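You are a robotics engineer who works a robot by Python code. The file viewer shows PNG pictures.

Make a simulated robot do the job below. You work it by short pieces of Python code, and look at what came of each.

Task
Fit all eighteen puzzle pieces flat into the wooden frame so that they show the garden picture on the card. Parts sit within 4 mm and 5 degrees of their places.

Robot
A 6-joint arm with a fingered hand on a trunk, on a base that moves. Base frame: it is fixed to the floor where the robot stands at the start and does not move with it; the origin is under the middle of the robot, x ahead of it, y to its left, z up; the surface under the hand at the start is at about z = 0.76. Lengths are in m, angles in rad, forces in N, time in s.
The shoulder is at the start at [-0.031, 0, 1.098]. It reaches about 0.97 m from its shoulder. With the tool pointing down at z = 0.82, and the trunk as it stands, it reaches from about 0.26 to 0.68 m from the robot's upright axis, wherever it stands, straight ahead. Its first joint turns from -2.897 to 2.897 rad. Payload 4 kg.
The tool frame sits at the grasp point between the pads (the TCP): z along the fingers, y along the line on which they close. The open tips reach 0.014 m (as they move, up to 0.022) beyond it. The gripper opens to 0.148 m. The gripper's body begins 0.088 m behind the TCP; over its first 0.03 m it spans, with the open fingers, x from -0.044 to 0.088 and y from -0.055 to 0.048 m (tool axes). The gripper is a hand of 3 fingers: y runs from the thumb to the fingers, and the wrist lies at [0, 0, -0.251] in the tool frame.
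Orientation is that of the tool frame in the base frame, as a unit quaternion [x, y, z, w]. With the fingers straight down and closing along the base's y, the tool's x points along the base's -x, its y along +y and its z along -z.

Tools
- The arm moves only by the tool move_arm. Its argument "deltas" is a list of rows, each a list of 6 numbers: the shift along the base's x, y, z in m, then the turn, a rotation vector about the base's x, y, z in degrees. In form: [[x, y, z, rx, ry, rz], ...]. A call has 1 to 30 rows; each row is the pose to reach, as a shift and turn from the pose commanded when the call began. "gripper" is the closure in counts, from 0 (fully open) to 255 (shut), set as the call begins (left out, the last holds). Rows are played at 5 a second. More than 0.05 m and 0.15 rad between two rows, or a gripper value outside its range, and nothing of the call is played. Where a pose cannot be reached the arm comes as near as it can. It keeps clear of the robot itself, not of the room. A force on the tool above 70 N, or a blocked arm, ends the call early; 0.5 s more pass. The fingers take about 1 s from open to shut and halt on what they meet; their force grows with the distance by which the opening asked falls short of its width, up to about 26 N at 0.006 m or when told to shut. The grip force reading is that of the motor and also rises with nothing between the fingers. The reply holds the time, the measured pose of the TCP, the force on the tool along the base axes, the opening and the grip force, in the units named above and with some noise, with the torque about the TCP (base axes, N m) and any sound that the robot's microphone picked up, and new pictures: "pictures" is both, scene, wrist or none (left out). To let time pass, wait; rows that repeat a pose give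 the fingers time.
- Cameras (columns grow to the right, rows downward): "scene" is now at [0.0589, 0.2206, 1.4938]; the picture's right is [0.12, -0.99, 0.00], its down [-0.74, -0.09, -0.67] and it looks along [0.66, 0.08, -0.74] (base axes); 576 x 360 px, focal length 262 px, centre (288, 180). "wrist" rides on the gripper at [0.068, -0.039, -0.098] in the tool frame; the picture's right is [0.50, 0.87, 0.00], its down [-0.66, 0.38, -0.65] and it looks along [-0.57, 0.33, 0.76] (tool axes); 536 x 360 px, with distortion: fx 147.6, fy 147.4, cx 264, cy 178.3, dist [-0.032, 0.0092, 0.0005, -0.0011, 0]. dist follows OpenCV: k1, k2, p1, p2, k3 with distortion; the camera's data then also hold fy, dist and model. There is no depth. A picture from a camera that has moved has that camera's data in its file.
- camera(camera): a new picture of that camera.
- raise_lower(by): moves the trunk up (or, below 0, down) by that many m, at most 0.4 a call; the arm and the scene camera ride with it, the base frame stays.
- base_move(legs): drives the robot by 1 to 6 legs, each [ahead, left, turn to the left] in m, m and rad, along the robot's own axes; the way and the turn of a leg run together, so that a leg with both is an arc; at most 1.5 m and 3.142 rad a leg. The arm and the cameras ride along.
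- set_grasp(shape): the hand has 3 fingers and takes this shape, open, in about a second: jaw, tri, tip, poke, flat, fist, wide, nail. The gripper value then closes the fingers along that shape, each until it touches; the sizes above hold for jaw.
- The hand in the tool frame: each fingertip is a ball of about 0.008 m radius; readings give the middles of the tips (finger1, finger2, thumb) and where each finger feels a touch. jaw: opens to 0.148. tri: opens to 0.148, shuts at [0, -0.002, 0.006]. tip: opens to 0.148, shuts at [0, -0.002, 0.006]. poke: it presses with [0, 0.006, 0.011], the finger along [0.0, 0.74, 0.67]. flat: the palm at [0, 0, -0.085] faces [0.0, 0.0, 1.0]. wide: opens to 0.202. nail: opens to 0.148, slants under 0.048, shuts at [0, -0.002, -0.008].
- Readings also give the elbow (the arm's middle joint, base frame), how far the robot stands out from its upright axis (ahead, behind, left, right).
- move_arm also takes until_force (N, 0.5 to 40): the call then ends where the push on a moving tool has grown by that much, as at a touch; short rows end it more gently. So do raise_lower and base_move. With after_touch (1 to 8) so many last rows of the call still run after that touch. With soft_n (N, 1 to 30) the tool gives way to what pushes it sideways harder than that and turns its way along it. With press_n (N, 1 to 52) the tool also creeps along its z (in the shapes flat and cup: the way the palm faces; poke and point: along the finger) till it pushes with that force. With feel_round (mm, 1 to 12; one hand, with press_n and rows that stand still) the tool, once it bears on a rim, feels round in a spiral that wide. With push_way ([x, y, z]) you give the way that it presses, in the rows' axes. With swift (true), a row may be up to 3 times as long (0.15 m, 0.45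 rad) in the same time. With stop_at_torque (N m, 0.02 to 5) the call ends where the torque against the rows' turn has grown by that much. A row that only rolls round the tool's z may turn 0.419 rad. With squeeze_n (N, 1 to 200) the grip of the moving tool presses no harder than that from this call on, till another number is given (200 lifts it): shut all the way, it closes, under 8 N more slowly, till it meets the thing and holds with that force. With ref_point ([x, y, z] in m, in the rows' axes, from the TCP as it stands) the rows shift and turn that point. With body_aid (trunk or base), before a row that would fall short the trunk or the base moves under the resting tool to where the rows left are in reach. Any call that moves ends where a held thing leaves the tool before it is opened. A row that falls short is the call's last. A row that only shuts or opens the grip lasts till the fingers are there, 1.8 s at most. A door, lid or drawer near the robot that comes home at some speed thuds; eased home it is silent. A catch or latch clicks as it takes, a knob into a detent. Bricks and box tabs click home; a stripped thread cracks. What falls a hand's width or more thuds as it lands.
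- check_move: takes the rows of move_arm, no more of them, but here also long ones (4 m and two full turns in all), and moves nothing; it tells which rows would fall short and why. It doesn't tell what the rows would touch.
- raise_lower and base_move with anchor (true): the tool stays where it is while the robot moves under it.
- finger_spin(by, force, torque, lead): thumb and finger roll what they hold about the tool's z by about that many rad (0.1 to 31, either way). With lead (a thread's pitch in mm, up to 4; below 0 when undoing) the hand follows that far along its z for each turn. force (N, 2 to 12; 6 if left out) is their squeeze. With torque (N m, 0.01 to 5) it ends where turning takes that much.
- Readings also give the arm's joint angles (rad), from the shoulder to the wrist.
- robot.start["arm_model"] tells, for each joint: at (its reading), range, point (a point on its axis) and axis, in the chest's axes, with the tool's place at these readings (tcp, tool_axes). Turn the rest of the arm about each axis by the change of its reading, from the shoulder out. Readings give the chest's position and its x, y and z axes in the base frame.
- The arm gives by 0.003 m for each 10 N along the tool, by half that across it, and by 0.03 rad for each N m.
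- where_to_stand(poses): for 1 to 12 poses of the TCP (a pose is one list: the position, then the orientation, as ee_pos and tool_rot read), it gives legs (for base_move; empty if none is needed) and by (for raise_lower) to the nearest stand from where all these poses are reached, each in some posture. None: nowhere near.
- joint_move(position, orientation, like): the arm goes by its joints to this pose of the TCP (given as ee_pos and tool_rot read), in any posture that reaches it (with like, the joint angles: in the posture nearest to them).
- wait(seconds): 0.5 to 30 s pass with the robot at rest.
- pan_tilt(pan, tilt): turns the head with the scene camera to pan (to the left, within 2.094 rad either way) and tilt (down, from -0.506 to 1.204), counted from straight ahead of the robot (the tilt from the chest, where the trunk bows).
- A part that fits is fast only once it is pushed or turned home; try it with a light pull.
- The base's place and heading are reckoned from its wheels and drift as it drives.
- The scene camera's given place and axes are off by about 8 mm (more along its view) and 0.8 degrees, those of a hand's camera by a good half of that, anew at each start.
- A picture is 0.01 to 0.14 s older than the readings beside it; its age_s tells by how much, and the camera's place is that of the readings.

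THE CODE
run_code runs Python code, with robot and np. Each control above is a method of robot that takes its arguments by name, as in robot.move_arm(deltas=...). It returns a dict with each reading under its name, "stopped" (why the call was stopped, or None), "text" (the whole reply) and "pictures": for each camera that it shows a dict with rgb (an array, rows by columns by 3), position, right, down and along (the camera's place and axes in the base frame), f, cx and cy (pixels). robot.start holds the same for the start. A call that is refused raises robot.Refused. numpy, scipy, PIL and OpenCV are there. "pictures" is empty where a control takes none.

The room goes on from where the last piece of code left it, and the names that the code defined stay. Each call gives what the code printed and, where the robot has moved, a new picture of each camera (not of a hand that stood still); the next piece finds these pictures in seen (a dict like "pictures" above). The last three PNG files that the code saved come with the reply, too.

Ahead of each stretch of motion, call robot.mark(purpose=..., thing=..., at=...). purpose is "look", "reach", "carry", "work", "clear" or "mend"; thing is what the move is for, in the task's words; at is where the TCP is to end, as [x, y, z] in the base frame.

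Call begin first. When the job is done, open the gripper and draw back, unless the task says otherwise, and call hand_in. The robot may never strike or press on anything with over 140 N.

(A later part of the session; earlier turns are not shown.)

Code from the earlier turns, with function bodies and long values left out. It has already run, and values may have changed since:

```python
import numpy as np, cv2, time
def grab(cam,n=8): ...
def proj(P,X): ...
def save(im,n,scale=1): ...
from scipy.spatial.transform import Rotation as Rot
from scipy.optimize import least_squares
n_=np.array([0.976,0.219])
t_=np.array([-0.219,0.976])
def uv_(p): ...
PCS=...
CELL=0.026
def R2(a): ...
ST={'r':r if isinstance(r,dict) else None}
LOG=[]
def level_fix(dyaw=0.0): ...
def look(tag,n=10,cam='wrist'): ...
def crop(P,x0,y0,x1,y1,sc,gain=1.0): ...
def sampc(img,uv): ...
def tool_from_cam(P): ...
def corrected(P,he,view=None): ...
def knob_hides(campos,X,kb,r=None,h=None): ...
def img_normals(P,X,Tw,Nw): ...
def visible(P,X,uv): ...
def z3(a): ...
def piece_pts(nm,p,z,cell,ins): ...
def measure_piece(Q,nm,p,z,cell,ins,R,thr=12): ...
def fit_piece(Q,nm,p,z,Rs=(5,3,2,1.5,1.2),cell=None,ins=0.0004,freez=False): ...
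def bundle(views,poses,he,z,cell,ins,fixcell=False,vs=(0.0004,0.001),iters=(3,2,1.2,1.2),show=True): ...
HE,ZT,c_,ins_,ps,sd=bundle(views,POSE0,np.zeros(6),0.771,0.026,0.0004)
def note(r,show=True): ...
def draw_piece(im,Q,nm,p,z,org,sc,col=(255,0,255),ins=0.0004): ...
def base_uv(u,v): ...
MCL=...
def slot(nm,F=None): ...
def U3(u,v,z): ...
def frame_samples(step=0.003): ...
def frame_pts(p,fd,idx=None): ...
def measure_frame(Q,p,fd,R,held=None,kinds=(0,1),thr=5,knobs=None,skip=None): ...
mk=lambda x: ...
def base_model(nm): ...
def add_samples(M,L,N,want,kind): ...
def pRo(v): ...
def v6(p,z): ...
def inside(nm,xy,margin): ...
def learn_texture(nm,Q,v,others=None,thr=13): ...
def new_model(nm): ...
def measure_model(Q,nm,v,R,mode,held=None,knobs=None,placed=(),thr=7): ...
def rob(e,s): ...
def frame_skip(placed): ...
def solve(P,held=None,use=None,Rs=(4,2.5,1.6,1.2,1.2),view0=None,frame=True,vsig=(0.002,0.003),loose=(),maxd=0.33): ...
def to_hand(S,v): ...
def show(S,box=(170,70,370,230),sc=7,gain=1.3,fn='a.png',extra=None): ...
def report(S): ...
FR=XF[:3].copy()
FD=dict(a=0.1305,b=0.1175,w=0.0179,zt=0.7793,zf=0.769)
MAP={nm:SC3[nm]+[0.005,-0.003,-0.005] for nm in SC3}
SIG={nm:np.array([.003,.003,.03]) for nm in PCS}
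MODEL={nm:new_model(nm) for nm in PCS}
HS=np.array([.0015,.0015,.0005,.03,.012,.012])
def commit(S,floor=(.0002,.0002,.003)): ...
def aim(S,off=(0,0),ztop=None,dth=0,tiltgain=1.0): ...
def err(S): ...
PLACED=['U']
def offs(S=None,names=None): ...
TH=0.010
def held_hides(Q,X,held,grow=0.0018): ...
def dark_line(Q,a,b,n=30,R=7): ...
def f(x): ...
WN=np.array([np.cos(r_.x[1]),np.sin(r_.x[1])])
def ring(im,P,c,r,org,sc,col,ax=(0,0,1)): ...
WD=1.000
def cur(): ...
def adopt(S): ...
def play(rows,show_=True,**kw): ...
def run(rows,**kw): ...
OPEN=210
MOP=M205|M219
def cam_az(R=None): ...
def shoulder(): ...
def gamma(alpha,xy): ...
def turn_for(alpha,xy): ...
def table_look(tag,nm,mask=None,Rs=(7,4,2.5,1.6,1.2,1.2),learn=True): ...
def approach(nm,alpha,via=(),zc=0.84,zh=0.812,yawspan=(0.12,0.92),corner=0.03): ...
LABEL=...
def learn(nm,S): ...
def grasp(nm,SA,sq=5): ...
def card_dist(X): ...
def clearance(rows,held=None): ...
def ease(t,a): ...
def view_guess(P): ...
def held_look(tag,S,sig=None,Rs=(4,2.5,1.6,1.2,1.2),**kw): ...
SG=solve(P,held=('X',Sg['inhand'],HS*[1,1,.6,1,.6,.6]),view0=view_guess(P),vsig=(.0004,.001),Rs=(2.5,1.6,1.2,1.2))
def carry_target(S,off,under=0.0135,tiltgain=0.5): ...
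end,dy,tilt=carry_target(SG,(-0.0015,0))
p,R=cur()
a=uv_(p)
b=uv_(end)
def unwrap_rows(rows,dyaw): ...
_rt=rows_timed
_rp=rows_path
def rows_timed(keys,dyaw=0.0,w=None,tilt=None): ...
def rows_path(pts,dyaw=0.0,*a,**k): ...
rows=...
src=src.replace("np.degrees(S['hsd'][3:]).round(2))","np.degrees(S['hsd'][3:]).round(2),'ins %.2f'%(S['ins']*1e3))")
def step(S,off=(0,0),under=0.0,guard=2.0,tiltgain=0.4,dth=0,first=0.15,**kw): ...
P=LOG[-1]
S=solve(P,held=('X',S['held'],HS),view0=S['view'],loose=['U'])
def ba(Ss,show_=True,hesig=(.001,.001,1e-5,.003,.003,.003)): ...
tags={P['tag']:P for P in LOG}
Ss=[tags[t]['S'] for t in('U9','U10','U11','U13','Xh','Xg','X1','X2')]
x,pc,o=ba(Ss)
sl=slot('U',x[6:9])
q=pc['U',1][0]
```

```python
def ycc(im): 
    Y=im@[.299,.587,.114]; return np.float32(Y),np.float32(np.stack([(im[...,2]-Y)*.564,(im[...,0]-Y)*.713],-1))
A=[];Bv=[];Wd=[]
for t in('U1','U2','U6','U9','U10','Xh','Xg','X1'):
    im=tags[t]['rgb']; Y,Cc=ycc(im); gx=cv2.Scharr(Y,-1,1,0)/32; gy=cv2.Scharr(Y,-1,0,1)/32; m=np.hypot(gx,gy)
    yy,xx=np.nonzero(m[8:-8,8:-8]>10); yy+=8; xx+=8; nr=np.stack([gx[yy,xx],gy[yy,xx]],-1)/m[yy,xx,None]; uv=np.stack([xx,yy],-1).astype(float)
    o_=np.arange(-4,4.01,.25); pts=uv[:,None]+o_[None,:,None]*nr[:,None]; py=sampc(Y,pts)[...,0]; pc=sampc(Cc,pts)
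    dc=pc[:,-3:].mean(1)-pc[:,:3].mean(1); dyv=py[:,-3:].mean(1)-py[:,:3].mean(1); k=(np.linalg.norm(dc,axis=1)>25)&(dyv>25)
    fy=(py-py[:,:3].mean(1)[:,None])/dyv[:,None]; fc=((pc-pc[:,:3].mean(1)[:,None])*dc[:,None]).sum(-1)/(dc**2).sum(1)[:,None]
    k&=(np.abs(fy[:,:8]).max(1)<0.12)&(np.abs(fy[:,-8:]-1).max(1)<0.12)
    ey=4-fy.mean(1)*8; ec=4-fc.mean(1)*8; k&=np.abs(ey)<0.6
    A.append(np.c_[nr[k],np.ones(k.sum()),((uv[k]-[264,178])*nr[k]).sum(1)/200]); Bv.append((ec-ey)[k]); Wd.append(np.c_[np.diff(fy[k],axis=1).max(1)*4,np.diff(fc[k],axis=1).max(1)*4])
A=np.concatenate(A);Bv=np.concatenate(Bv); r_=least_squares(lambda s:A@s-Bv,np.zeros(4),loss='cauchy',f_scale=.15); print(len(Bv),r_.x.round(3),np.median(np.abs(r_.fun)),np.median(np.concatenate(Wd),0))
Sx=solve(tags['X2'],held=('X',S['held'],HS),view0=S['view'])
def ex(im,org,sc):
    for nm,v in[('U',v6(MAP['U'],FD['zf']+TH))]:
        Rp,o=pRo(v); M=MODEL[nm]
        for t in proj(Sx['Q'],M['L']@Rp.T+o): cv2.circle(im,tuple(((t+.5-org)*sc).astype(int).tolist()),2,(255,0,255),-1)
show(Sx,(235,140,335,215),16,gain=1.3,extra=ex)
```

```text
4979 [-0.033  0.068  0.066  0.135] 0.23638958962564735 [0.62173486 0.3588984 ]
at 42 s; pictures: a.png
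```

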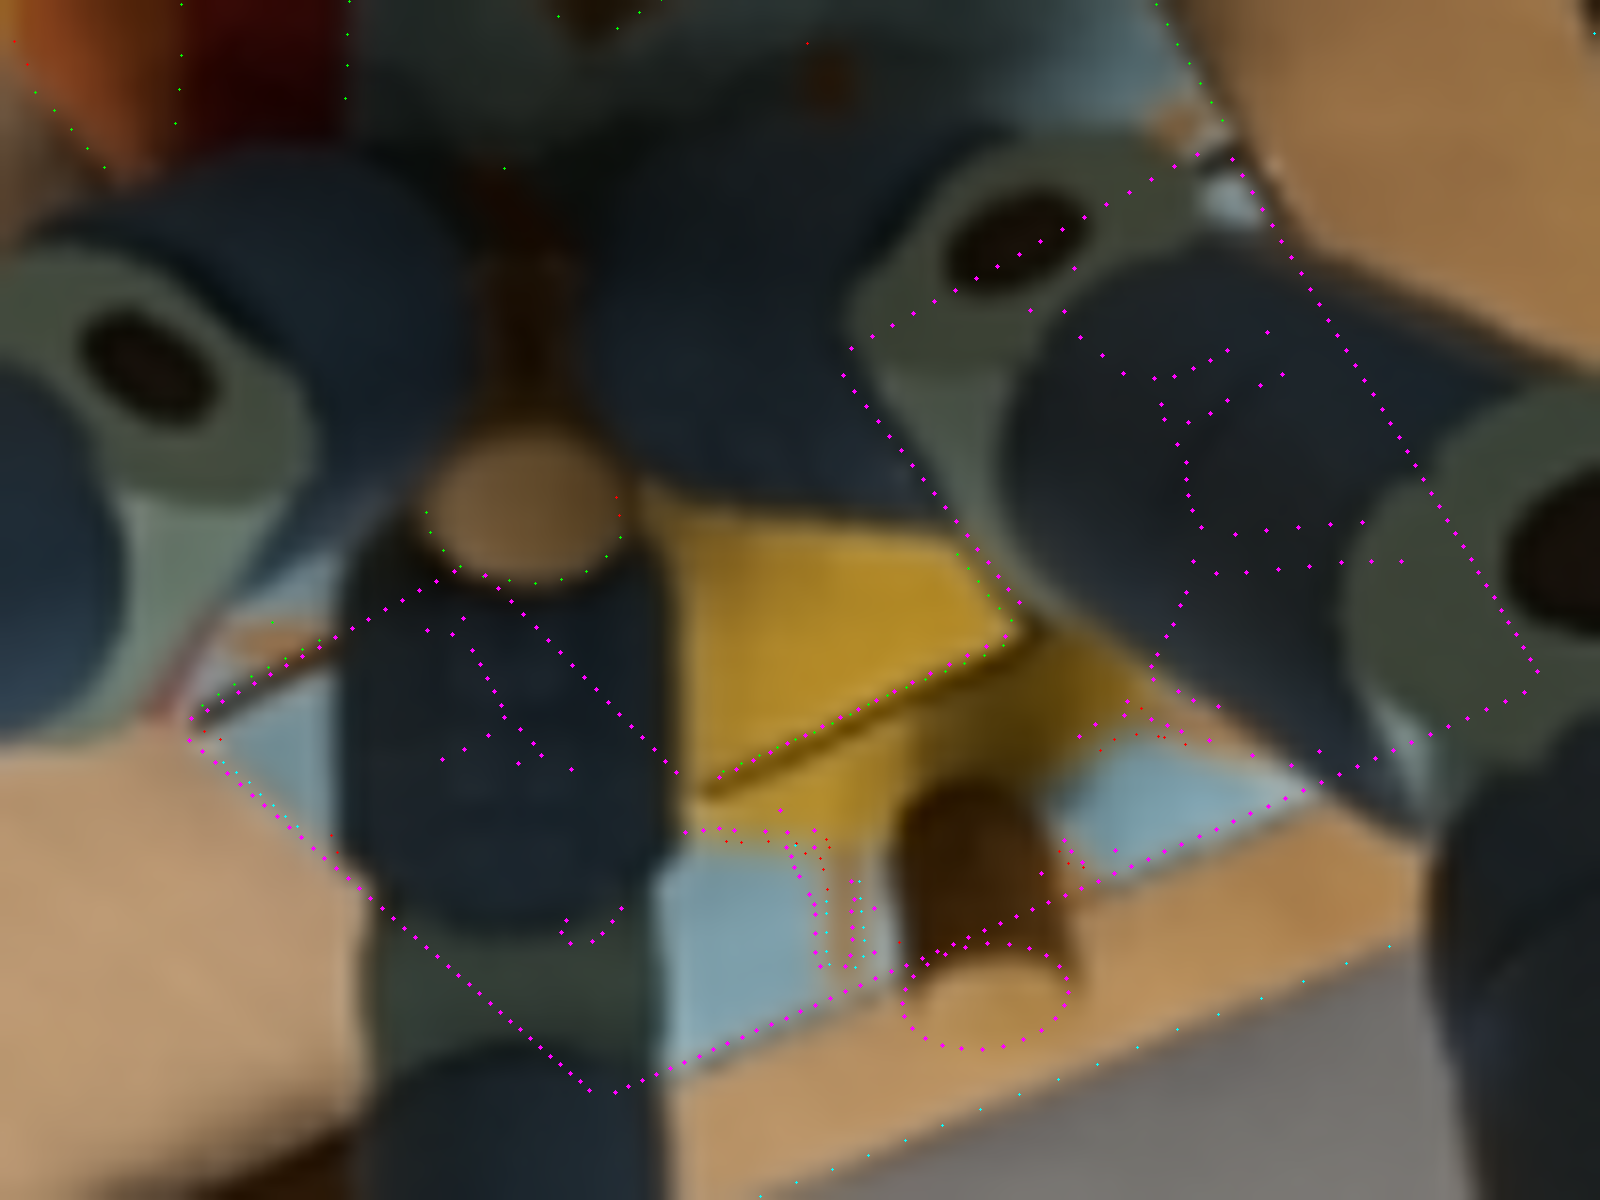

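```python
def adopt_ba(x,pc):
    global HE,FR
    HE=x[:6].copy(); FR=x[6:9].copy(); FD.update(a=x[9],b=x[10],w=x[11],zt=x[12],zf=x[13])
    for (n,e),(q,sd) in pc.items():
        if e==int(n in PLACED) and sd[:2].max()<0.001: MAP[n]=q.copy()
adopt_ba(x,pc); SIG['U']=np.array([.0005,.0005,.005])
P=LOG[-1]; S=solve(P,held=('X',S['held'],HS),view0=x[-6:]); S['raw']=P; P['S']=S; report(S); offs(S); err(S); adopt(S)
def seat(S,off=(0,0),dth=0,under=-0.0002,guard=2.0):
    d,D=aim(S,off,FD['zf']+TH+under,dth,0.0); rv=np.degrees(D.as_rotvec()); print('cmd',(d*1e3).round(2),rv.round(2))
    return play([[d[0],d[1],d[2]*0.3,*rv],[*d,*rv]],until_force=guard)
seat(S,(0.0001,0))
S=held_look('X3',S); offs(S); show(S,(215,105,335,215),12,gain=1.5)
```

```text
Traceback (most recent call last):
  File "code45", line 7, in <module>
    adopt_ba(x,pc); SIG['U']=np.array([.0005,.0005,.005])
    ~~~~~~~~^^^^^^
  File "code45", line 5, in adopt_ba
    for (n,e),(q,sd) in pc.items():
                        ^^^^^^^^
AttributeError: 'numpy.ndarray' object has no attribute 'items'. Did you mean: 'item'?
at 42 s; pictures: none, as the robot has not moved
```

```python
xb,pcb,ob=ba(Ss); adopt_ba(xb,pcb); SIG['U']=np.array([.0005,.0005,.005])
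P=LOG[-1]; S=solve(P,held=('X',S['held'],HS),view0=xb[-6:]); S['raw']=P; P['S']=S; report(S); offs(S); err(S); adopt(S)
def seat(S,off=(0,0),dth=0,under=-0.0002,guard=2.0):
    d,D=aim(S,off,FD['zf']+TH+under,dth,0.0); rv=np.degrees(D.as_rotvec()); print('cmd',(d*1e3).round(2),rv.round(2))
    return play([[d[0],d[1],d[2]*0.3,*rv],[*d,*rv]],until_force=guard)
seat(S,(0.0001,0))
S=held_look('X3',S); offs(S); show(S,(215,105,335,215),12,gain=1.5)
```

```text
he [-2.16 -1.28  0.1  -5.47 -7.24  7.74] [0.43 0.43 0.01 0.72 1.77 2.  ]
frame [ 0.71361  0.57943 -1.39276] a,b,w,zt,zf [130.42 117.94  18.01 778.77 768.96] [0.14 0.09 0.03 0.08 0.12] med 0.08 view rms [0.6 0.7 0.6 0.8 1.  0.7]
view [ 0.  -0.1 -0.5 -0.7  0.9 -0.3] +- [0.1 0.2 0.2 0.7 1.  0.8] {'X': (132, 149, 0.09), 'Fb': (100, 126, 0.12), 'U': (32, 49, 0.18), 'FR': (225, 225, 0.06)}
held [ -0.31  -0.17 -15.85] [64.88 -0.34  0.11] +- [0.16 0.11 0.27] [0.18 0.29 0.35] ins 0.09
  U X 0.89 Y 0.36 turn 0.02 ((32, 49, 0.18), array([0.16, 0.26, 0.24]))
X off its place: X -2.20 Y 0.89 mm, turn -0.69 deg, underside 2.77 mm over the floor, tilt 0.22 0.61 deg
cmd [-0.47 -2.42 -2.97] [0.   0.   0.69]
t 42.5 tcp [0.8023 0.5286 0.7956] aim-read [-0.4  0.3 -1. ] yaw -144.9 F [-0.6, 0.0, 0.0] gap 0.0092 grip 5.6 touches 3 q7 1.492 
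view [-1.5 -0.1 -0.9 -0.3  2.7  0.2] +- [0.1 0.2 0.2 0.7 0.9 0.8] {'X': (123, 149, 0.13), 'Fb': (96, 120, 0.13), 'U': (32, 48, 0.19), 'FR': (221, 221, 0.06)}
held [ -0.9   -0.22 -15.45] [65.33 -0.29  0.79] +- [0.18 0.12 0.28] [0.24 0.29 0.42] ins 0.13
X off its place: X 0.01 Y -0.58 mm, turn 0.28 deg, underside 0.34 mm over the floor, tilt 0.56 0.03 deg
  U X 0.91 Y 0.09 turn 0.07 ((32, 48, 0.19), array([0.16, 0.25, 0.23]))
at 42 s; pictures: scene, wrist, a.png
```

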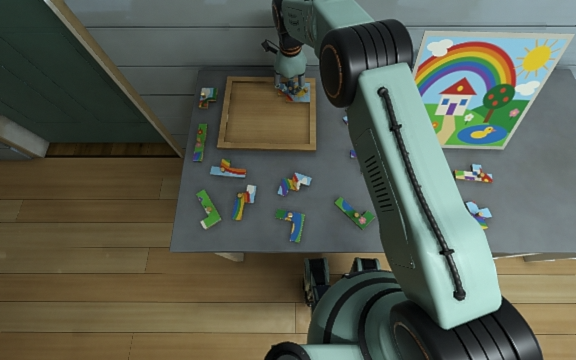

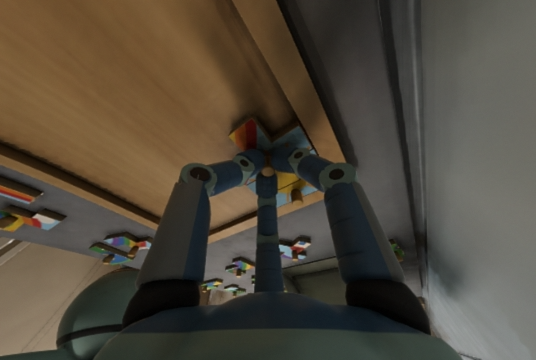

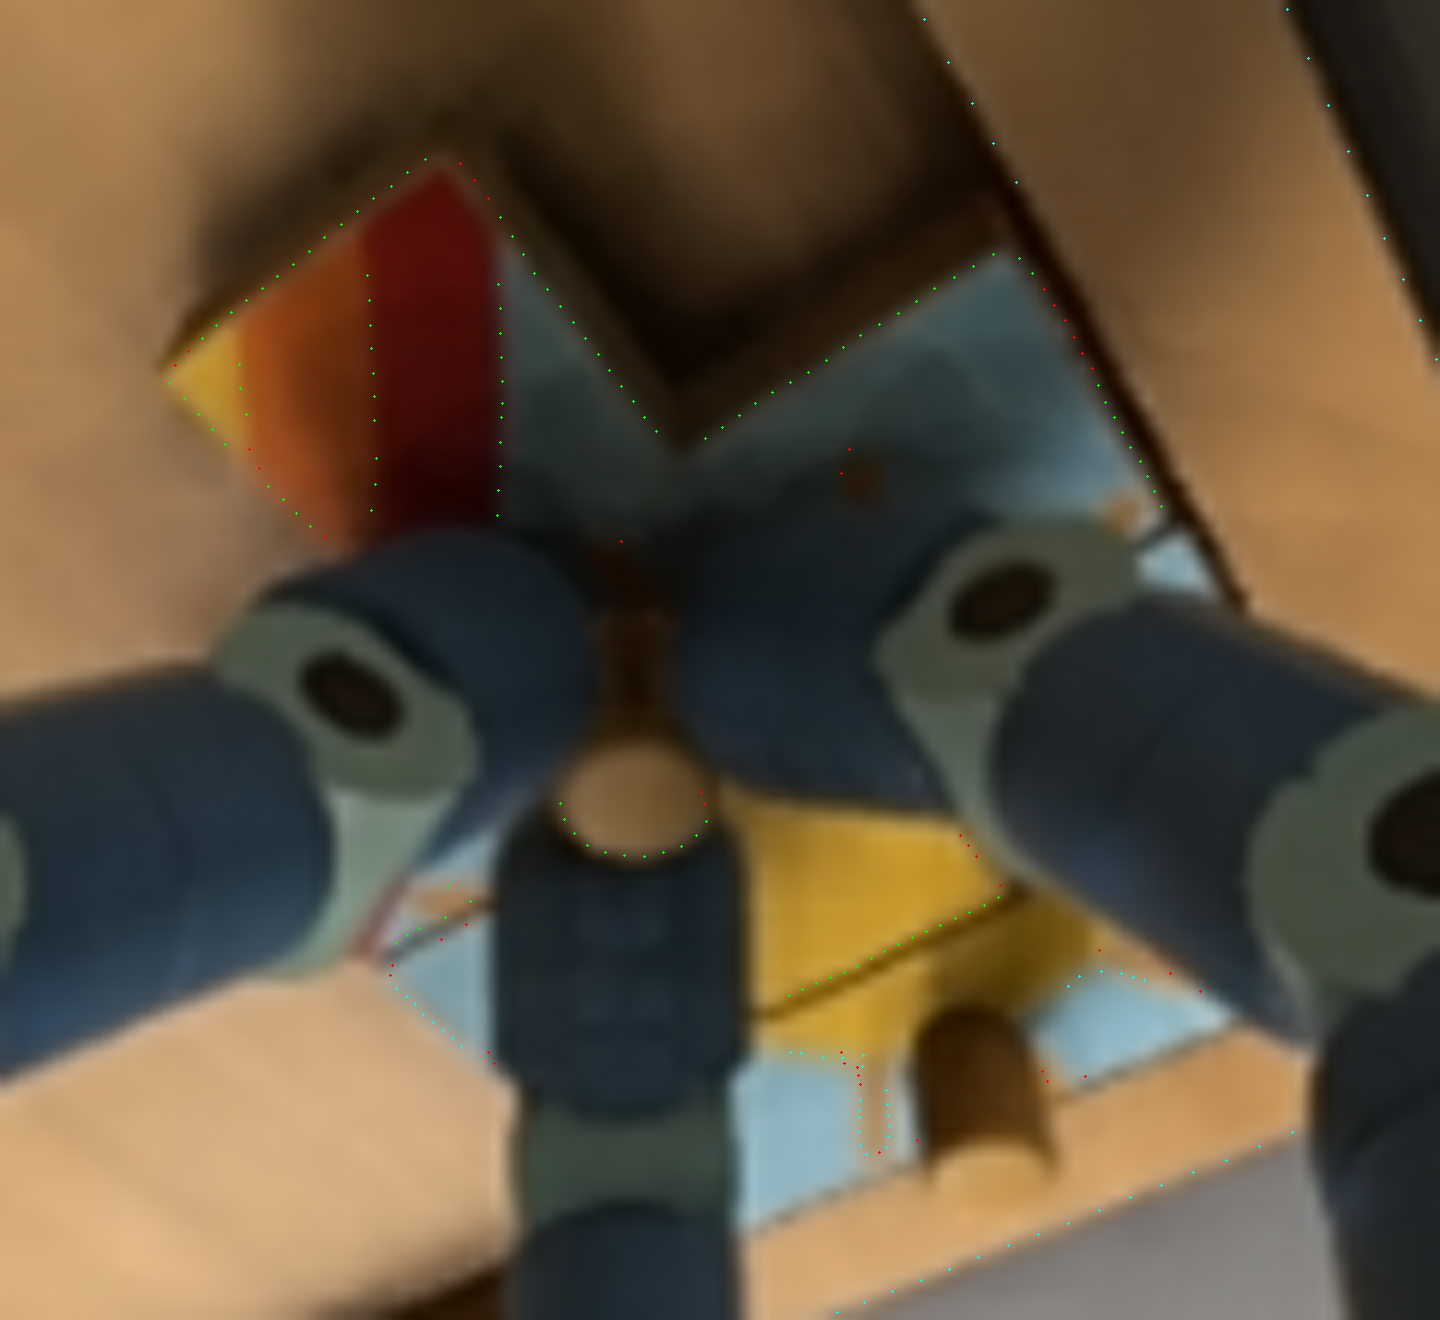

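```python
def bias(nm):
    c=np.mean(PCS[nm][0],0); return np.array([0.0007*(c[1]-4.5)/4.5,0.0009*(4-c[0])/4])
d,D=aim(S,bias('X'),None,0,0.0); rv=np.degrees(D.as_rotvec()); print(d*1e3,rv)
play([[d[0],d[1],0,*rv]],until_force=2.0)
S=held_look('X4',S)
def release(S):
    nm=S['hname']; p,R=cur(); robot.mark(purpose="clear",thing=LABEL[nm],at=[float(p[0]),float(p[1]),0.84])
    play([[0,0,0,0,0,0]],gripper=OPEN)
    if nm not in PLACED: PLACED.append(nm)
    MAP[nm]=np.r_[S['hw'][:2],S['hw'][3]]; SIG[nm]=np.array([.0007,.0007,.012])
    P=look(nm+'r'); P['mask']=MOP; P['epoch']={n:int(n in PLACED) for n in PCS}
    S2=solve(P,view0=view_guess(P),Rs=(2.5,1.6,1.2,1.2)); S2['raw']=P; P['S']=S2; report(S2); commit(S2); adopt(S2); offs(S2,[n for n in PLACED if n in S2['stat']]); return S2
if np.abs(S['err'][:2]-bias('X')).max()<0.0007:
    SR=release(S); show(SR,(190,90,350,220),9,gain=1.5)
```

```text
[ 1.29544793 -0.15271305  0.        ] [ 0.         0.        -0.2791695]
t 43.1 tcp [0.802  0.53   0.7957] aim-read [ 0.2 -1.7 -0.9] yaw -144.9 F [-0.2, -0.5, 0.5] gap 0.0092 grip 5.1 touches 3 q7 1.491 
view [ 0.4 -1.2 -0.8 -2.8  2.3 -0.4] +- [0.1 0.2 0.2 0.7 1.  0.8] {'X': (132, 147, 0.09), 'Fb': (87, 118, 0.17), 'U': (38, 51, 0.14), 'FR': (220, 220, 0.06)}
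held [ -0.29  -0.28 -15.91] [64.67 -0.45  0.28] +- [0.17 0.11 0.28] [0.19 0.3  0.38] ins 0.07
X off its place: X 0.16 Y 0.43 mm, turn -0.41 deg, underside 0.02 mm over the floor, tilt 0.40 0.55 deg
t 44.1 tcp [0.802  0.53   0.7958] aim-read [ 0.4 -1.2 -0.9] yaw -144.9 F [0.3, -0.3, -0.2] gap 0.0263 grip 0.0 touches 0 q7 1.491 ['mean force: [0.1, 0.25, -0.03]']
view [ 0.5 -1.2 -0.8 -2.9  2.4 -0.5] +- [0.1 0.2 0.2 0.7 0.9 0.8] {'X': (93, 100, 0.15), 'Fb': (86, 114, 0.14), 'U': (45, 58, 0.17), 'FR': (218, 218, 0.05)}
  U X 0.81 Y 0.28 turn 0.02 ((45, 58, 0.17), array([0.14, 0.23, 0.21]))
  X X 0.20 Y 0.92 turn -0.20 ((93, 100, 0.15), array([0.12, 0.19, 0.15]))
at 44 s; pictures: scene, wrist, a.png
```

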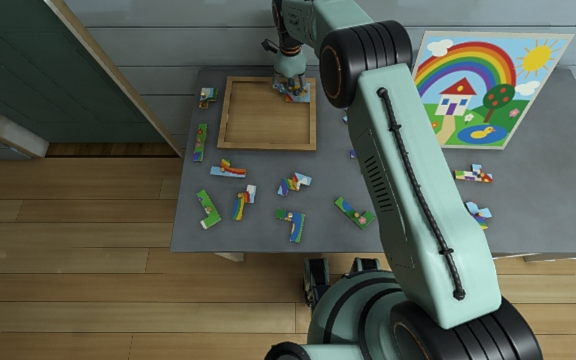

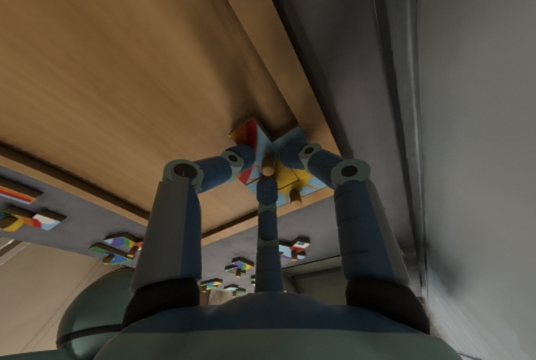

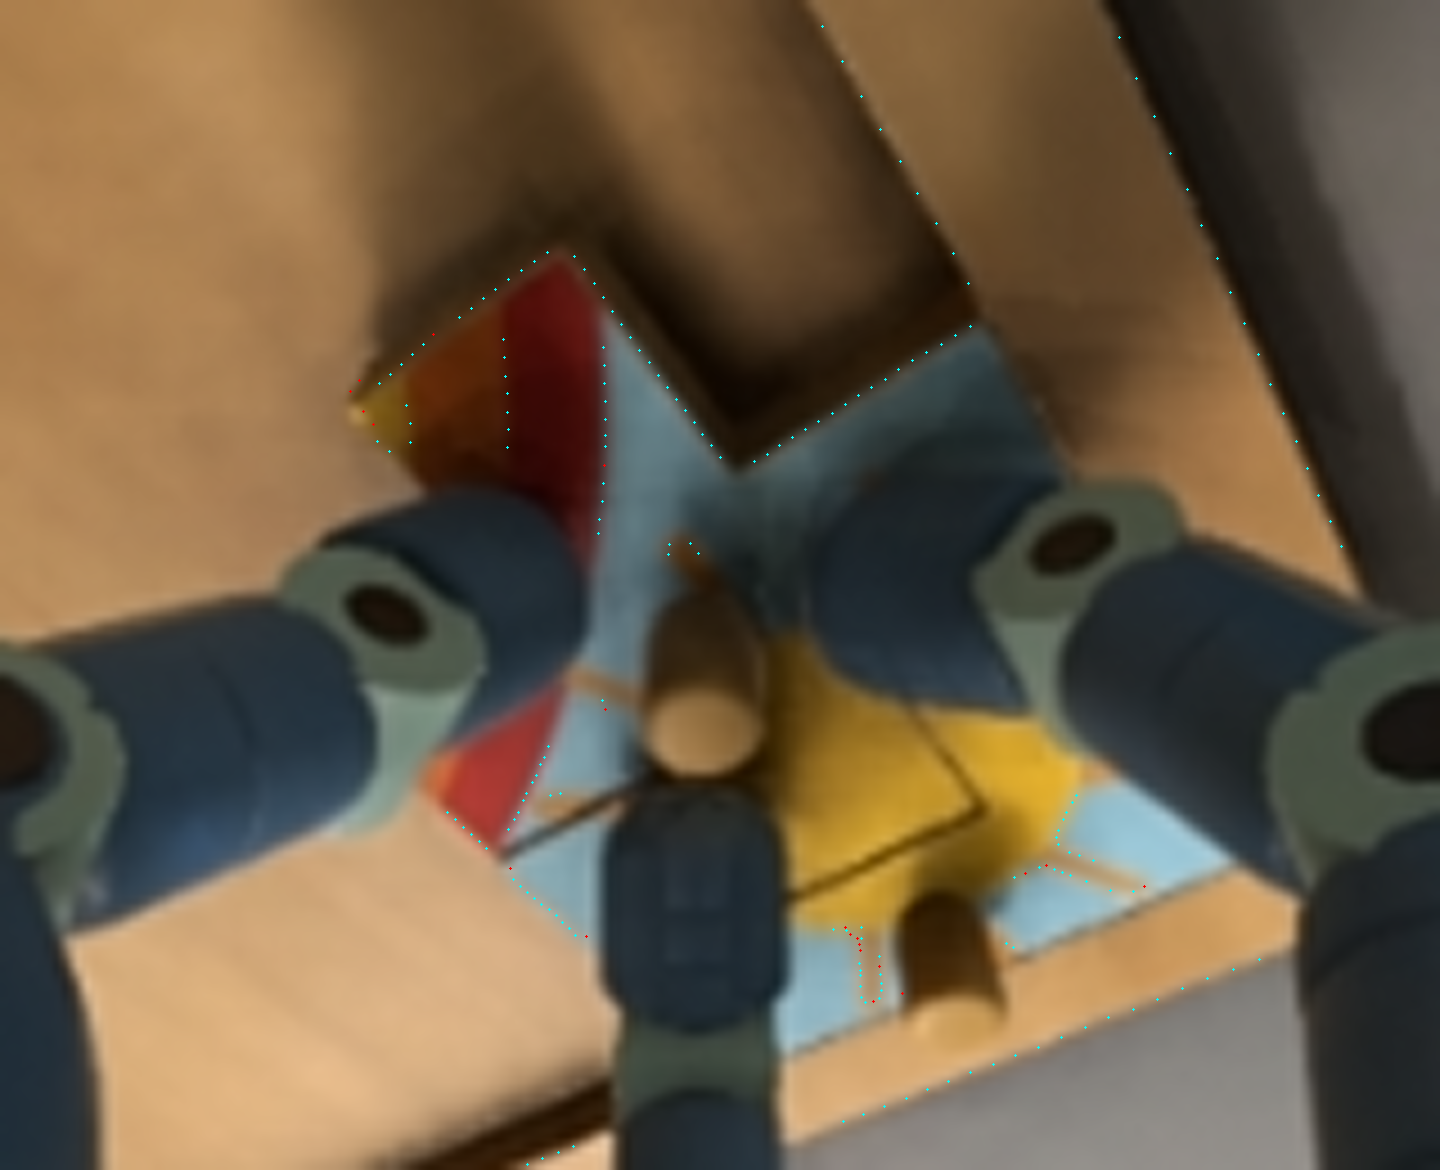

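```python
def forearm_clear(rows):
    p,R=cur(); sh=shoulder(); out=[]
    for l in rows:
        l=np.array(l); w=p+l[:3]+(Rot.from_rotvec(np.radians(l[3:]))*R).apply([0,0,-0.251]); d=w-sh; L=np.linalg.norm(d); e=d/L; up=np.array([0,0,1.])-e*e[2]; up/=np.linalg.norm(up)
        a=(0.376**2-0.348**2+L*L)/(2*L); el=sh+a*e+np.sqrt(max(0.376**2-a*a,0))*up
        out.append(card_dist(w+np.linspace(0,1,15)[:,None]*(el-w)).min())
    return np.array(out)
k=MAP['Pb']; print('Pb',k,uv_(k[:2]),np.degrees(k[2]),'to wall',WD-k[:2]@WN,SIG['Pb'])
cp=k[:2]+R2(k[2])@np.array([0.65,-1.05])*CELL; print('contact',cp,uv_(cp),WD-cp@WN)
p,R=cur(); dy=turn_for(np.radians(132),cp); az=np.radians(118); tilt=np.radians(20)*np.array([-np.sin(az),np.cos(az),0])+level_fix(dy)
Rn=Rot.from_rotvec(tilt)*Rot.from_euler('z',dy)*R
TIPC=np.array([[0.007,0.004,0.006],[-0.007,0.004,0.006],[0,-0.008,0.006]]); tw=Rn.apply(TIPC); print(tw*1e3)
low=tw[np.argmin(tw[:,2])]; tcp_touch=np.r_[cp,ZT+0.008]-low; print(tcp_touch)
a=uv_(p); b=uv_(tcp_touch)
rowsP=rows_timed([(2,p+[0,0,0.03]),(4,U3(0.528,a[1]-0.035,0.84)),(10,U3(0.53,0.15,0.84)),(14,[*(tcp_touch[:2]-0.008*WN+0.015*t_),tcp_touch[2]+0.03]),(16,tcp_touch+[0,0,0.016])],dy,(1,12),tilt)
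print(np.round(clearance(rowsP),3)); print(forearm_clear(rowsP).round(3)); print(robot.check_move(deltas=rowsP)['text'])
S5=grab('scene',6); im=crop(S5,230,0,530,170,5,1.5); el=np.array(ST['r']['elbow']); w=p+[0,0,0.251]; e=(w-el)/np.linalg.norm(w-el); sd_=np.cross(e,[0,0,1]); sd_/=np.linalg.norm(sd_); up=np.cross(sd_,e)
for o,h,col in[(0.05,0.045,(255,0,0)),(0.07,0.045,(255,255,0)),(-0.045,0.045,(0,255,255)),(-0.045,-0.045,(0,0,255)),(0.05,-0.045,(255,0,255))]:
    cv2.polylines(im,[np.int32((proj(S5,np.linspace(el,w,10)+o*sd_+h*up)+.5-[230,0])*5)],False,col,1)
save(im,'a.png')
```

```text
Pb [ 0.93729801  0.21467587 -2.81069035] [0.59181687 0.00425539] -161.0406944002208 to wall 0.038521710548421684 [0.003 0.003 0.03 ]
contact [0.91244517 0.23500408] [0.57201238 0.0295385 ] 0.058553753113383955
[[ 3.58651397  5.56463817 -7.56119829]
 [ 6.10335774 -7.41564361 -2.95926582]
 [-6.80143963 -3.58566779 -6.39401325]]
[0.90885865 0.22943945 0.78645874]
[[0.032 0.035 0.036 0.037 0.039 0.042 0.045 0.049 0.053 0.056 0.054 0.046 0.037 0.03  0.024 0.022]
 [0.259 0.263 0.252 0.231 0.212 0.193 0.174 0.157 0.138 0.117 0.097 0.079 0.065 0.053 0.047 0.044]]
[0.293 0.299 0.299 0.29  0.28  0.267 0.251 0.234 0.216 0.198 0.176 0.148 0.121 0.104 0.092 0.087]
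every row is in reach
fingertips at the last pose, as now bent (base frame): [[0.916, 0.248, 0.792], [0.923, 0.214, 0.804], [0.889, 0.225, 0.796]]
at 44 s; pictures: scene, wrist, a.png
```

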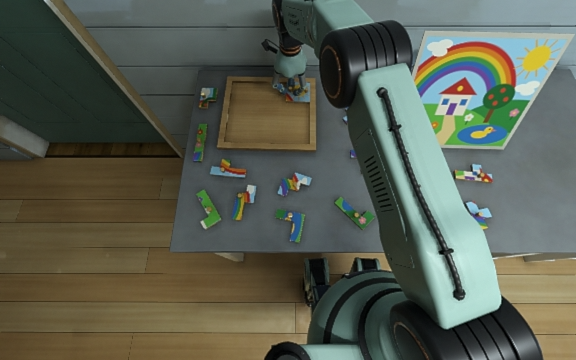

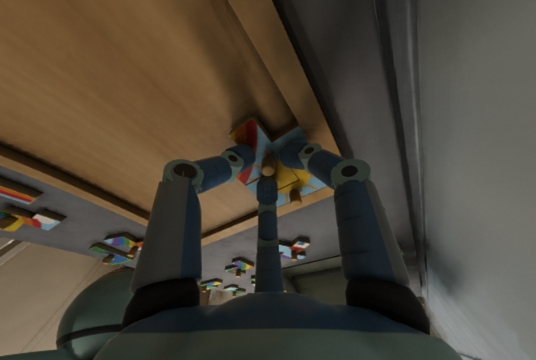

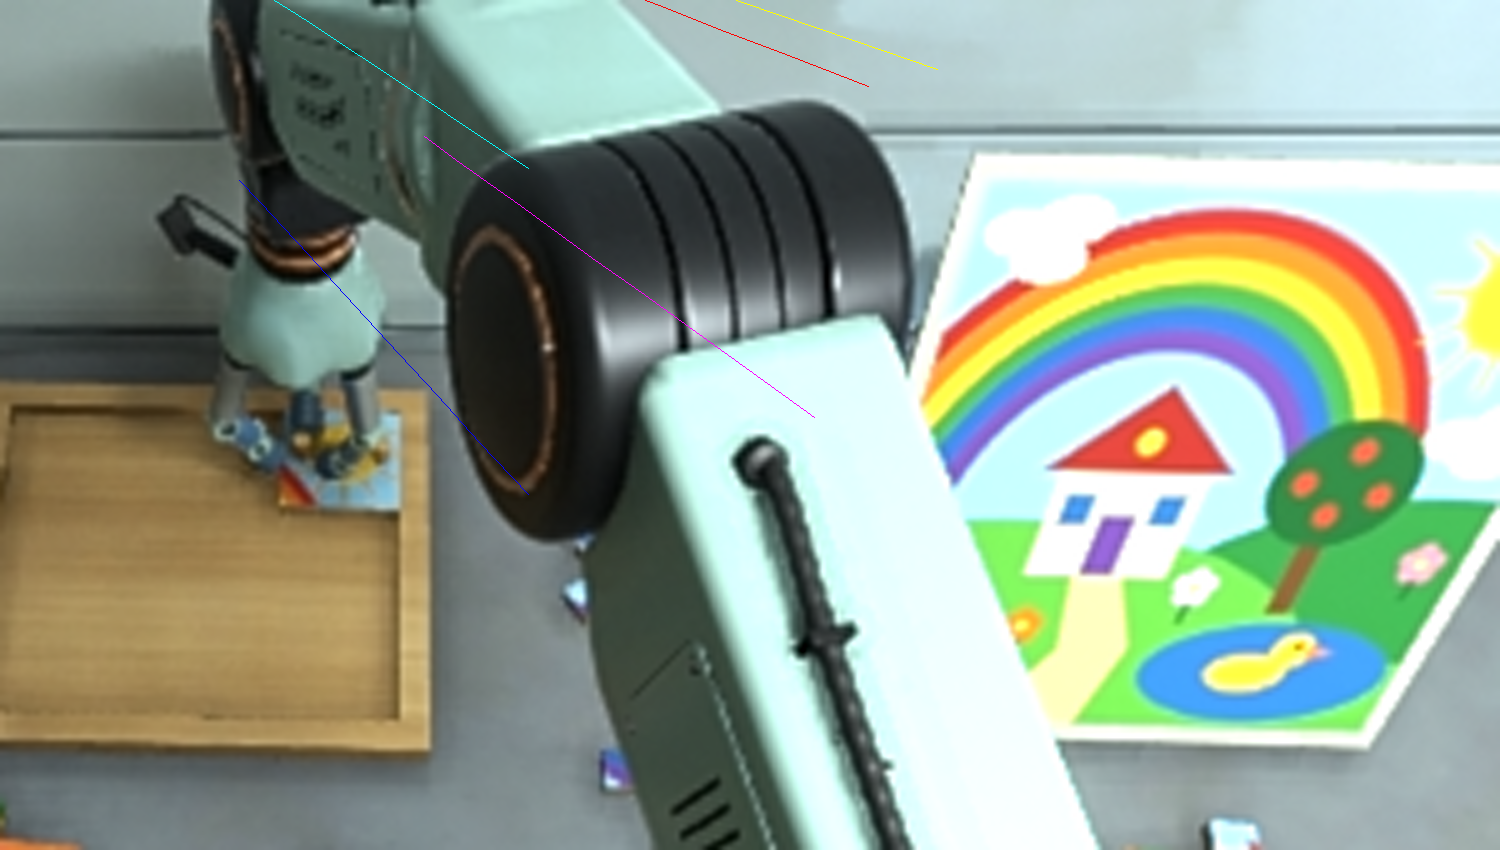

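```python
rows=rows_timed([(2,p+[0,0,0.03]),(4,U3(0.528,a[1]-0.035,0.84)),(12,U3(0.535,0.12,0.835))],dy,(1,12),tilt)
robot.mark(purpose="reach",thing=LABEL['Pb'],at=[float(v) for v in tcp_touch])
run(rows)
SA=table_look('Pbh0','Pb'); offs(SA); print(ST['r']['stands out'],ST['r']['joint angles'])
show(SA,(130,60,400,300),5,gain=2.0)
```

```text
t 46.9 tcp [0.8567 0.3159 0.8361] aim-read [ 0.3 -0.6 -1.1] yaw -78.1 F [0.1, 0.2, -0.7] gap 0.0265 grip 0.1 touches 0 q7 0.394 
view [ 0.4 -0.6 -0.3  3.4  0.4  2.7] +- [0.4 0.4 0.3 2.1 2.  2.4] {'Fb': (116, 135, 0.13), 'Pb': (74, 84, 0.1), 'T': (38, 39, 0.06), 'FR': (0, 0, 0)}
Pb at [0.9371 0.2158] -160.6 knob in tool [-85.7  49.5 103.7]
  U X 0.81 Y 0.28 turn 0.02 
  X X 0.20 Y 0.92 turn -0.20 
[0.669, 0.293, 0.334, 0.26] [-0.101, 0.892, 0.0, 1.183, -0.466, 0.906, 0.394]
at 47 s; pictures: scene, wrist, a.png
```

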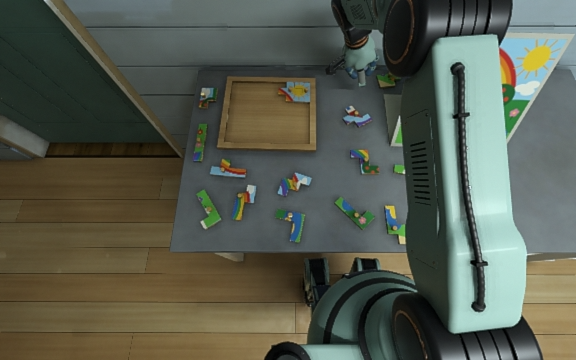

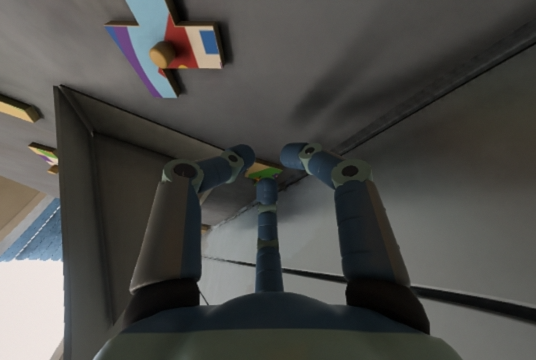

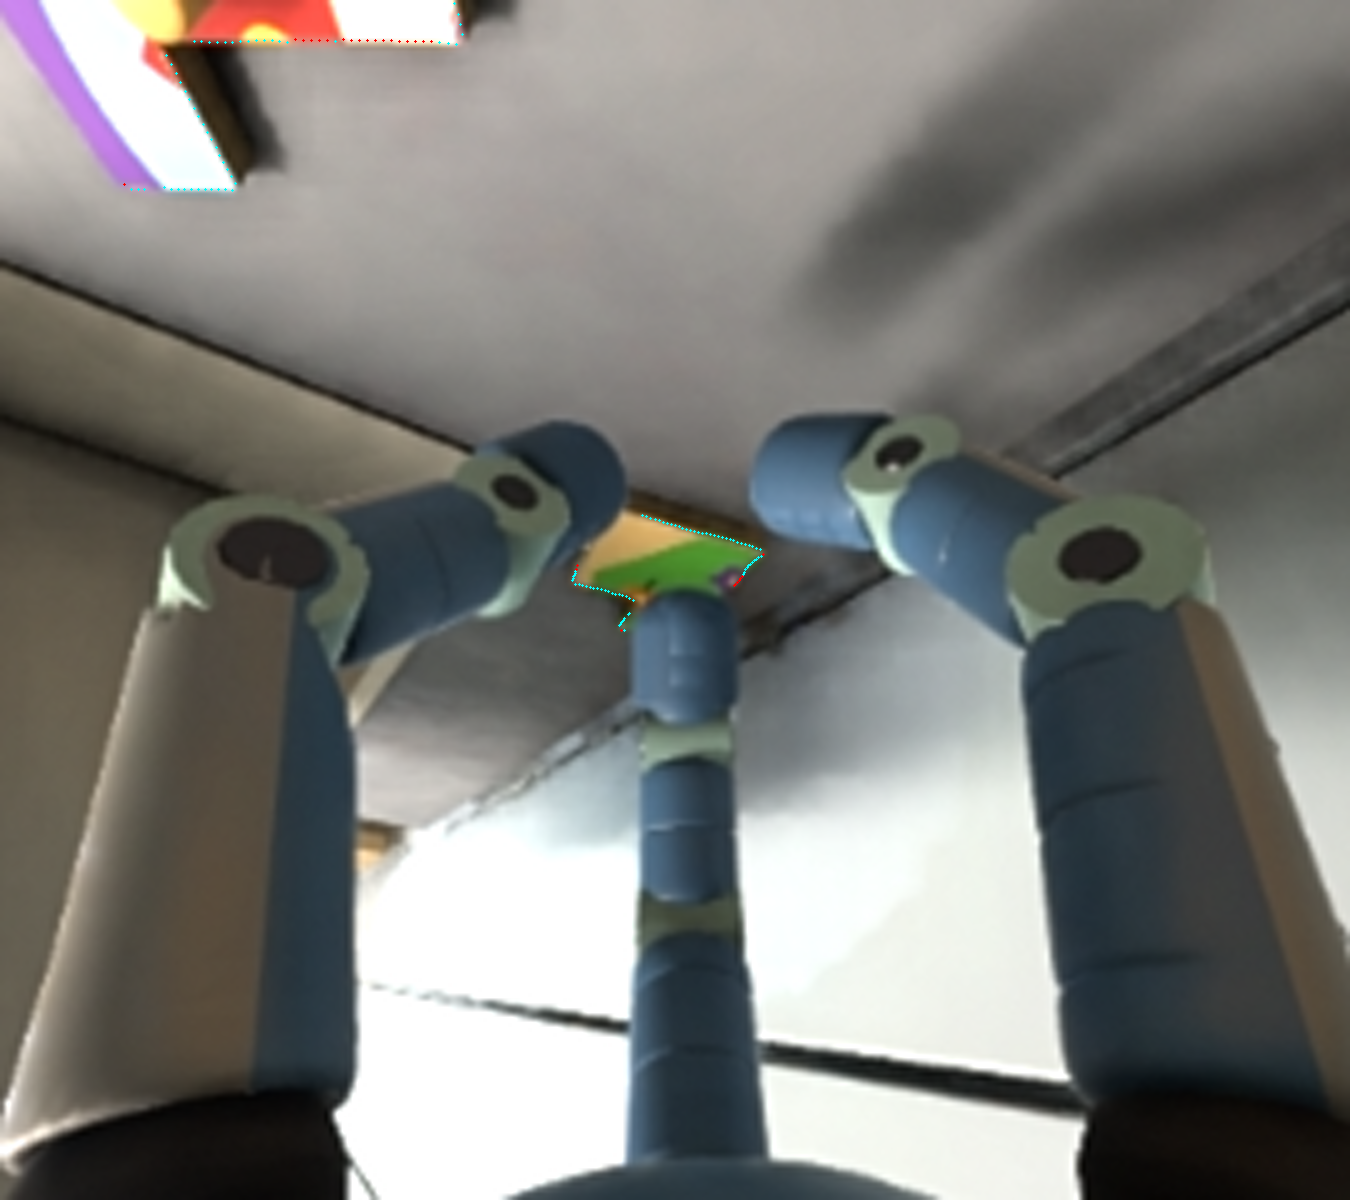

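```python
k=MAP['Pb']; cp=k[:2]+R2(k[2])@np.array([0.6,-1.0])*CELL; p,R=cur()
tw=R.apply(TIPC); low=tw[np.argmin(tw[:,2])]; tcp_touch=np.r_[cp,ZT+0.008]-low
rows=rows_timed([(5,[*(tcp_touch[:2]-0.006*WN+0.015*t_),tcp_touch[2]+0.026]),(8,tcp_touch+[0,0,0.007])])
print(np.round(clearance(rows),3).min(1),forearm_clear(rows).min())
r=run(rows,gripper=255); print(r['fingertips'],r['stands out'])
SA=table_look('Pbh1','Pb',mask=MCL,Rs=(4,2.5,1.6,1.2)); p,R=cur()
tw=p+R.apply(np.array(r['fingertips'])); k=MAP['Pb']; print('tips on piece (cells, mm above)',np.c_[(tw[:,:2]-k[:2])@R2(k[2])/CELL,(tw[:,2]-0.008-ZT)*1e3].round(2))
show(SA,(170,80,370,260),7,gain=2.2)
```

```text
[0.02  0.044] 0.08395901809017071
t 49.0 tcp [0.9107 0.2296 0.7926] aim-read [-0.5  0.   0.9] yaw -78.3 F [0.0, -0.3, 0.1] gap 0.0 grip 4.8 touches 0 q7 0.215 
[[0.0058, 0.0037, 0.0073], [-0.0059, 0.0044, 0.0071], [0.0, -0.0064, 0.0067]] [0.703, 0.293, 0.334, 0.26]
view [ 0.3  0.8  0.   0.  -0.1  0.2] +- [1.  1.2 1.2 3.  3.  3. ] {'Pb': (22, 24, 0.11), 'FR': (0, 0, 0)}
Pb at [0.9368 0.2152] -160.7 knob in tool [-11.5  19.7  29.1]
tips on piece (cells, mm above) [[ 0.56 -0.98  5.26]
 [ 0.59 -0.56  9.36]
 [ 0.97 -0.82  6.79]]
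at 49 s; pictures: scene, wrist, a.png
```

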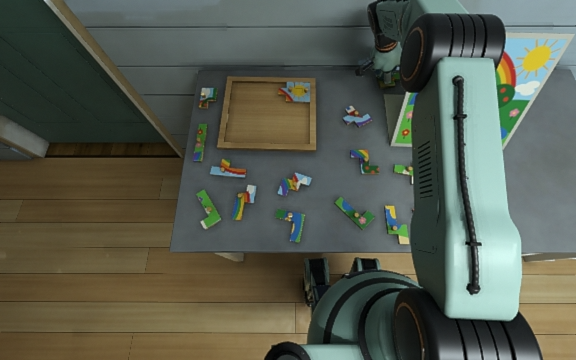

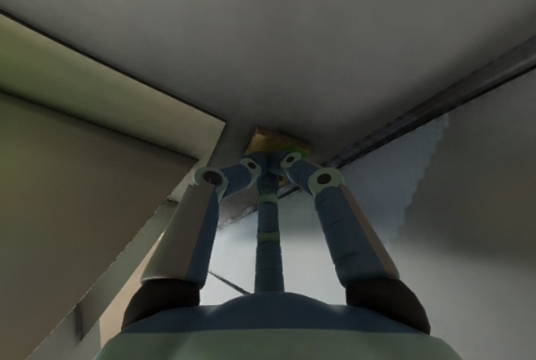

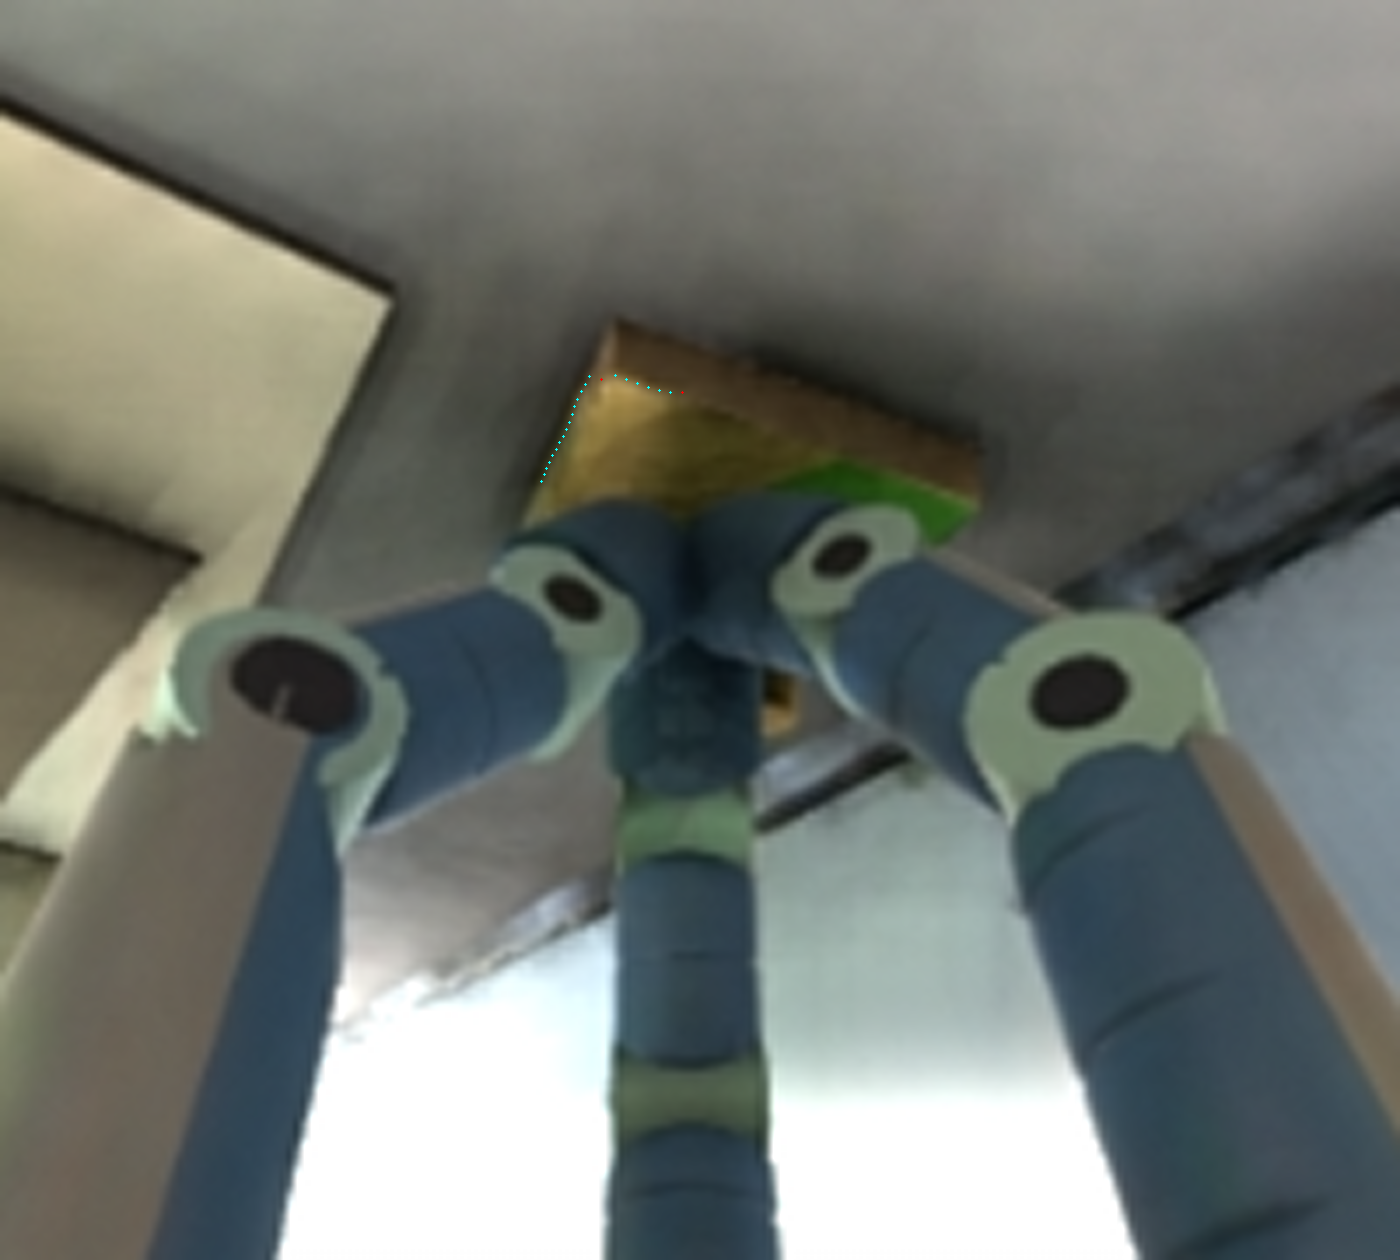

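```python
tg=np.r_[p[:2]+0.125*t_-0.032*n_,0.786]
robot.mark(purpose="work",thing=LABEL['Pb'],at=[float(v) for v in tg])
r=play([[0,0,-0.005,0,0,0],[0,0,-0.010,0,0,0]],until_force=2.0); print(r.get('touch'),r['fingertips'])
if r['stopped']:
    d=0.125*t_-0.032*n_; e=ease(np.arange(1,13)/12,0.25)
    r=play(np.c_[np.outer(e,d),np.zeros((12,4))],press_n=3,push_way=[0,0,-1]); print(r['text'])
P=look('Pbd'); save(crop(P,170,80,370,260,7,2.0),'a.png')
```

```text
t 50.1 tcp [0.9106 0.2307 0.7875] aim-read [0. 0. 0.] yaw -78.2 F [-0.2, -0.2, 0.3] gap 0.0 grip 5.2 touches 0 q7 0.215 ["stopped in row 2: the force on the tool changed by as much as was asked; the commanded pose now lies on the row's line, as far along as the tool got"]
None [[0.0058, 0.0037, 0.0073], [-0.0059, 0.0044, 0.0071], [0.0, -0.0064, 0.0067]]
t 52.8 tcp [0.8512 0.3457 0.7773] aim-read [ 0.7 -0.  10.2] yaw -78.2 F [0.0, -0.5, 1.4] gap 0.0 grip 4.5 touches 0 q7 0.476 
clock: 52.8
ee_pos: [0.8528, 0.3451, 0.7769]
tool_rot: [0.62, 0.764, -0.069, 0.162]
ft_force: [0.0, -0.5, 1.4]
wrist_torque: [0.0, -0.04, -0.04]
finger_gap: 0.0
grip_force: 4.5
shape: jaw
fingertips: [[0.0058, 0.0037, 0.0073], [-0.0059, 0.0044, 0.0071], [0.0, -0.0064, 0.0067]]
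joint angles: [-0.145, 1.012, 0.0, 1.119, -0.494, 0.873, 0.476]
elbow: [0.5455, 0.3169, 1.2088]
joints allow a turn about the tool's z of: [2.443, -3.491]
trunk travel left (down, up): [-0.25, 0.067]
robot x, y, heading: [0.2387, 0.2025, 0.214]
stands out: [0.671, 0.293, 0.334, 0.26]
chest position: [0.1801, 0.1884, 1.1029]
chest axes: [[0.9657, 0.2092, -0.154], [-0.2117, 0.9773, 0.0001], [0.1506, 0.0325, 0.9881]]
head pan, tilt: [0.002, 1.199]
at 53 s; pictures: scene, wrist, a.png
```

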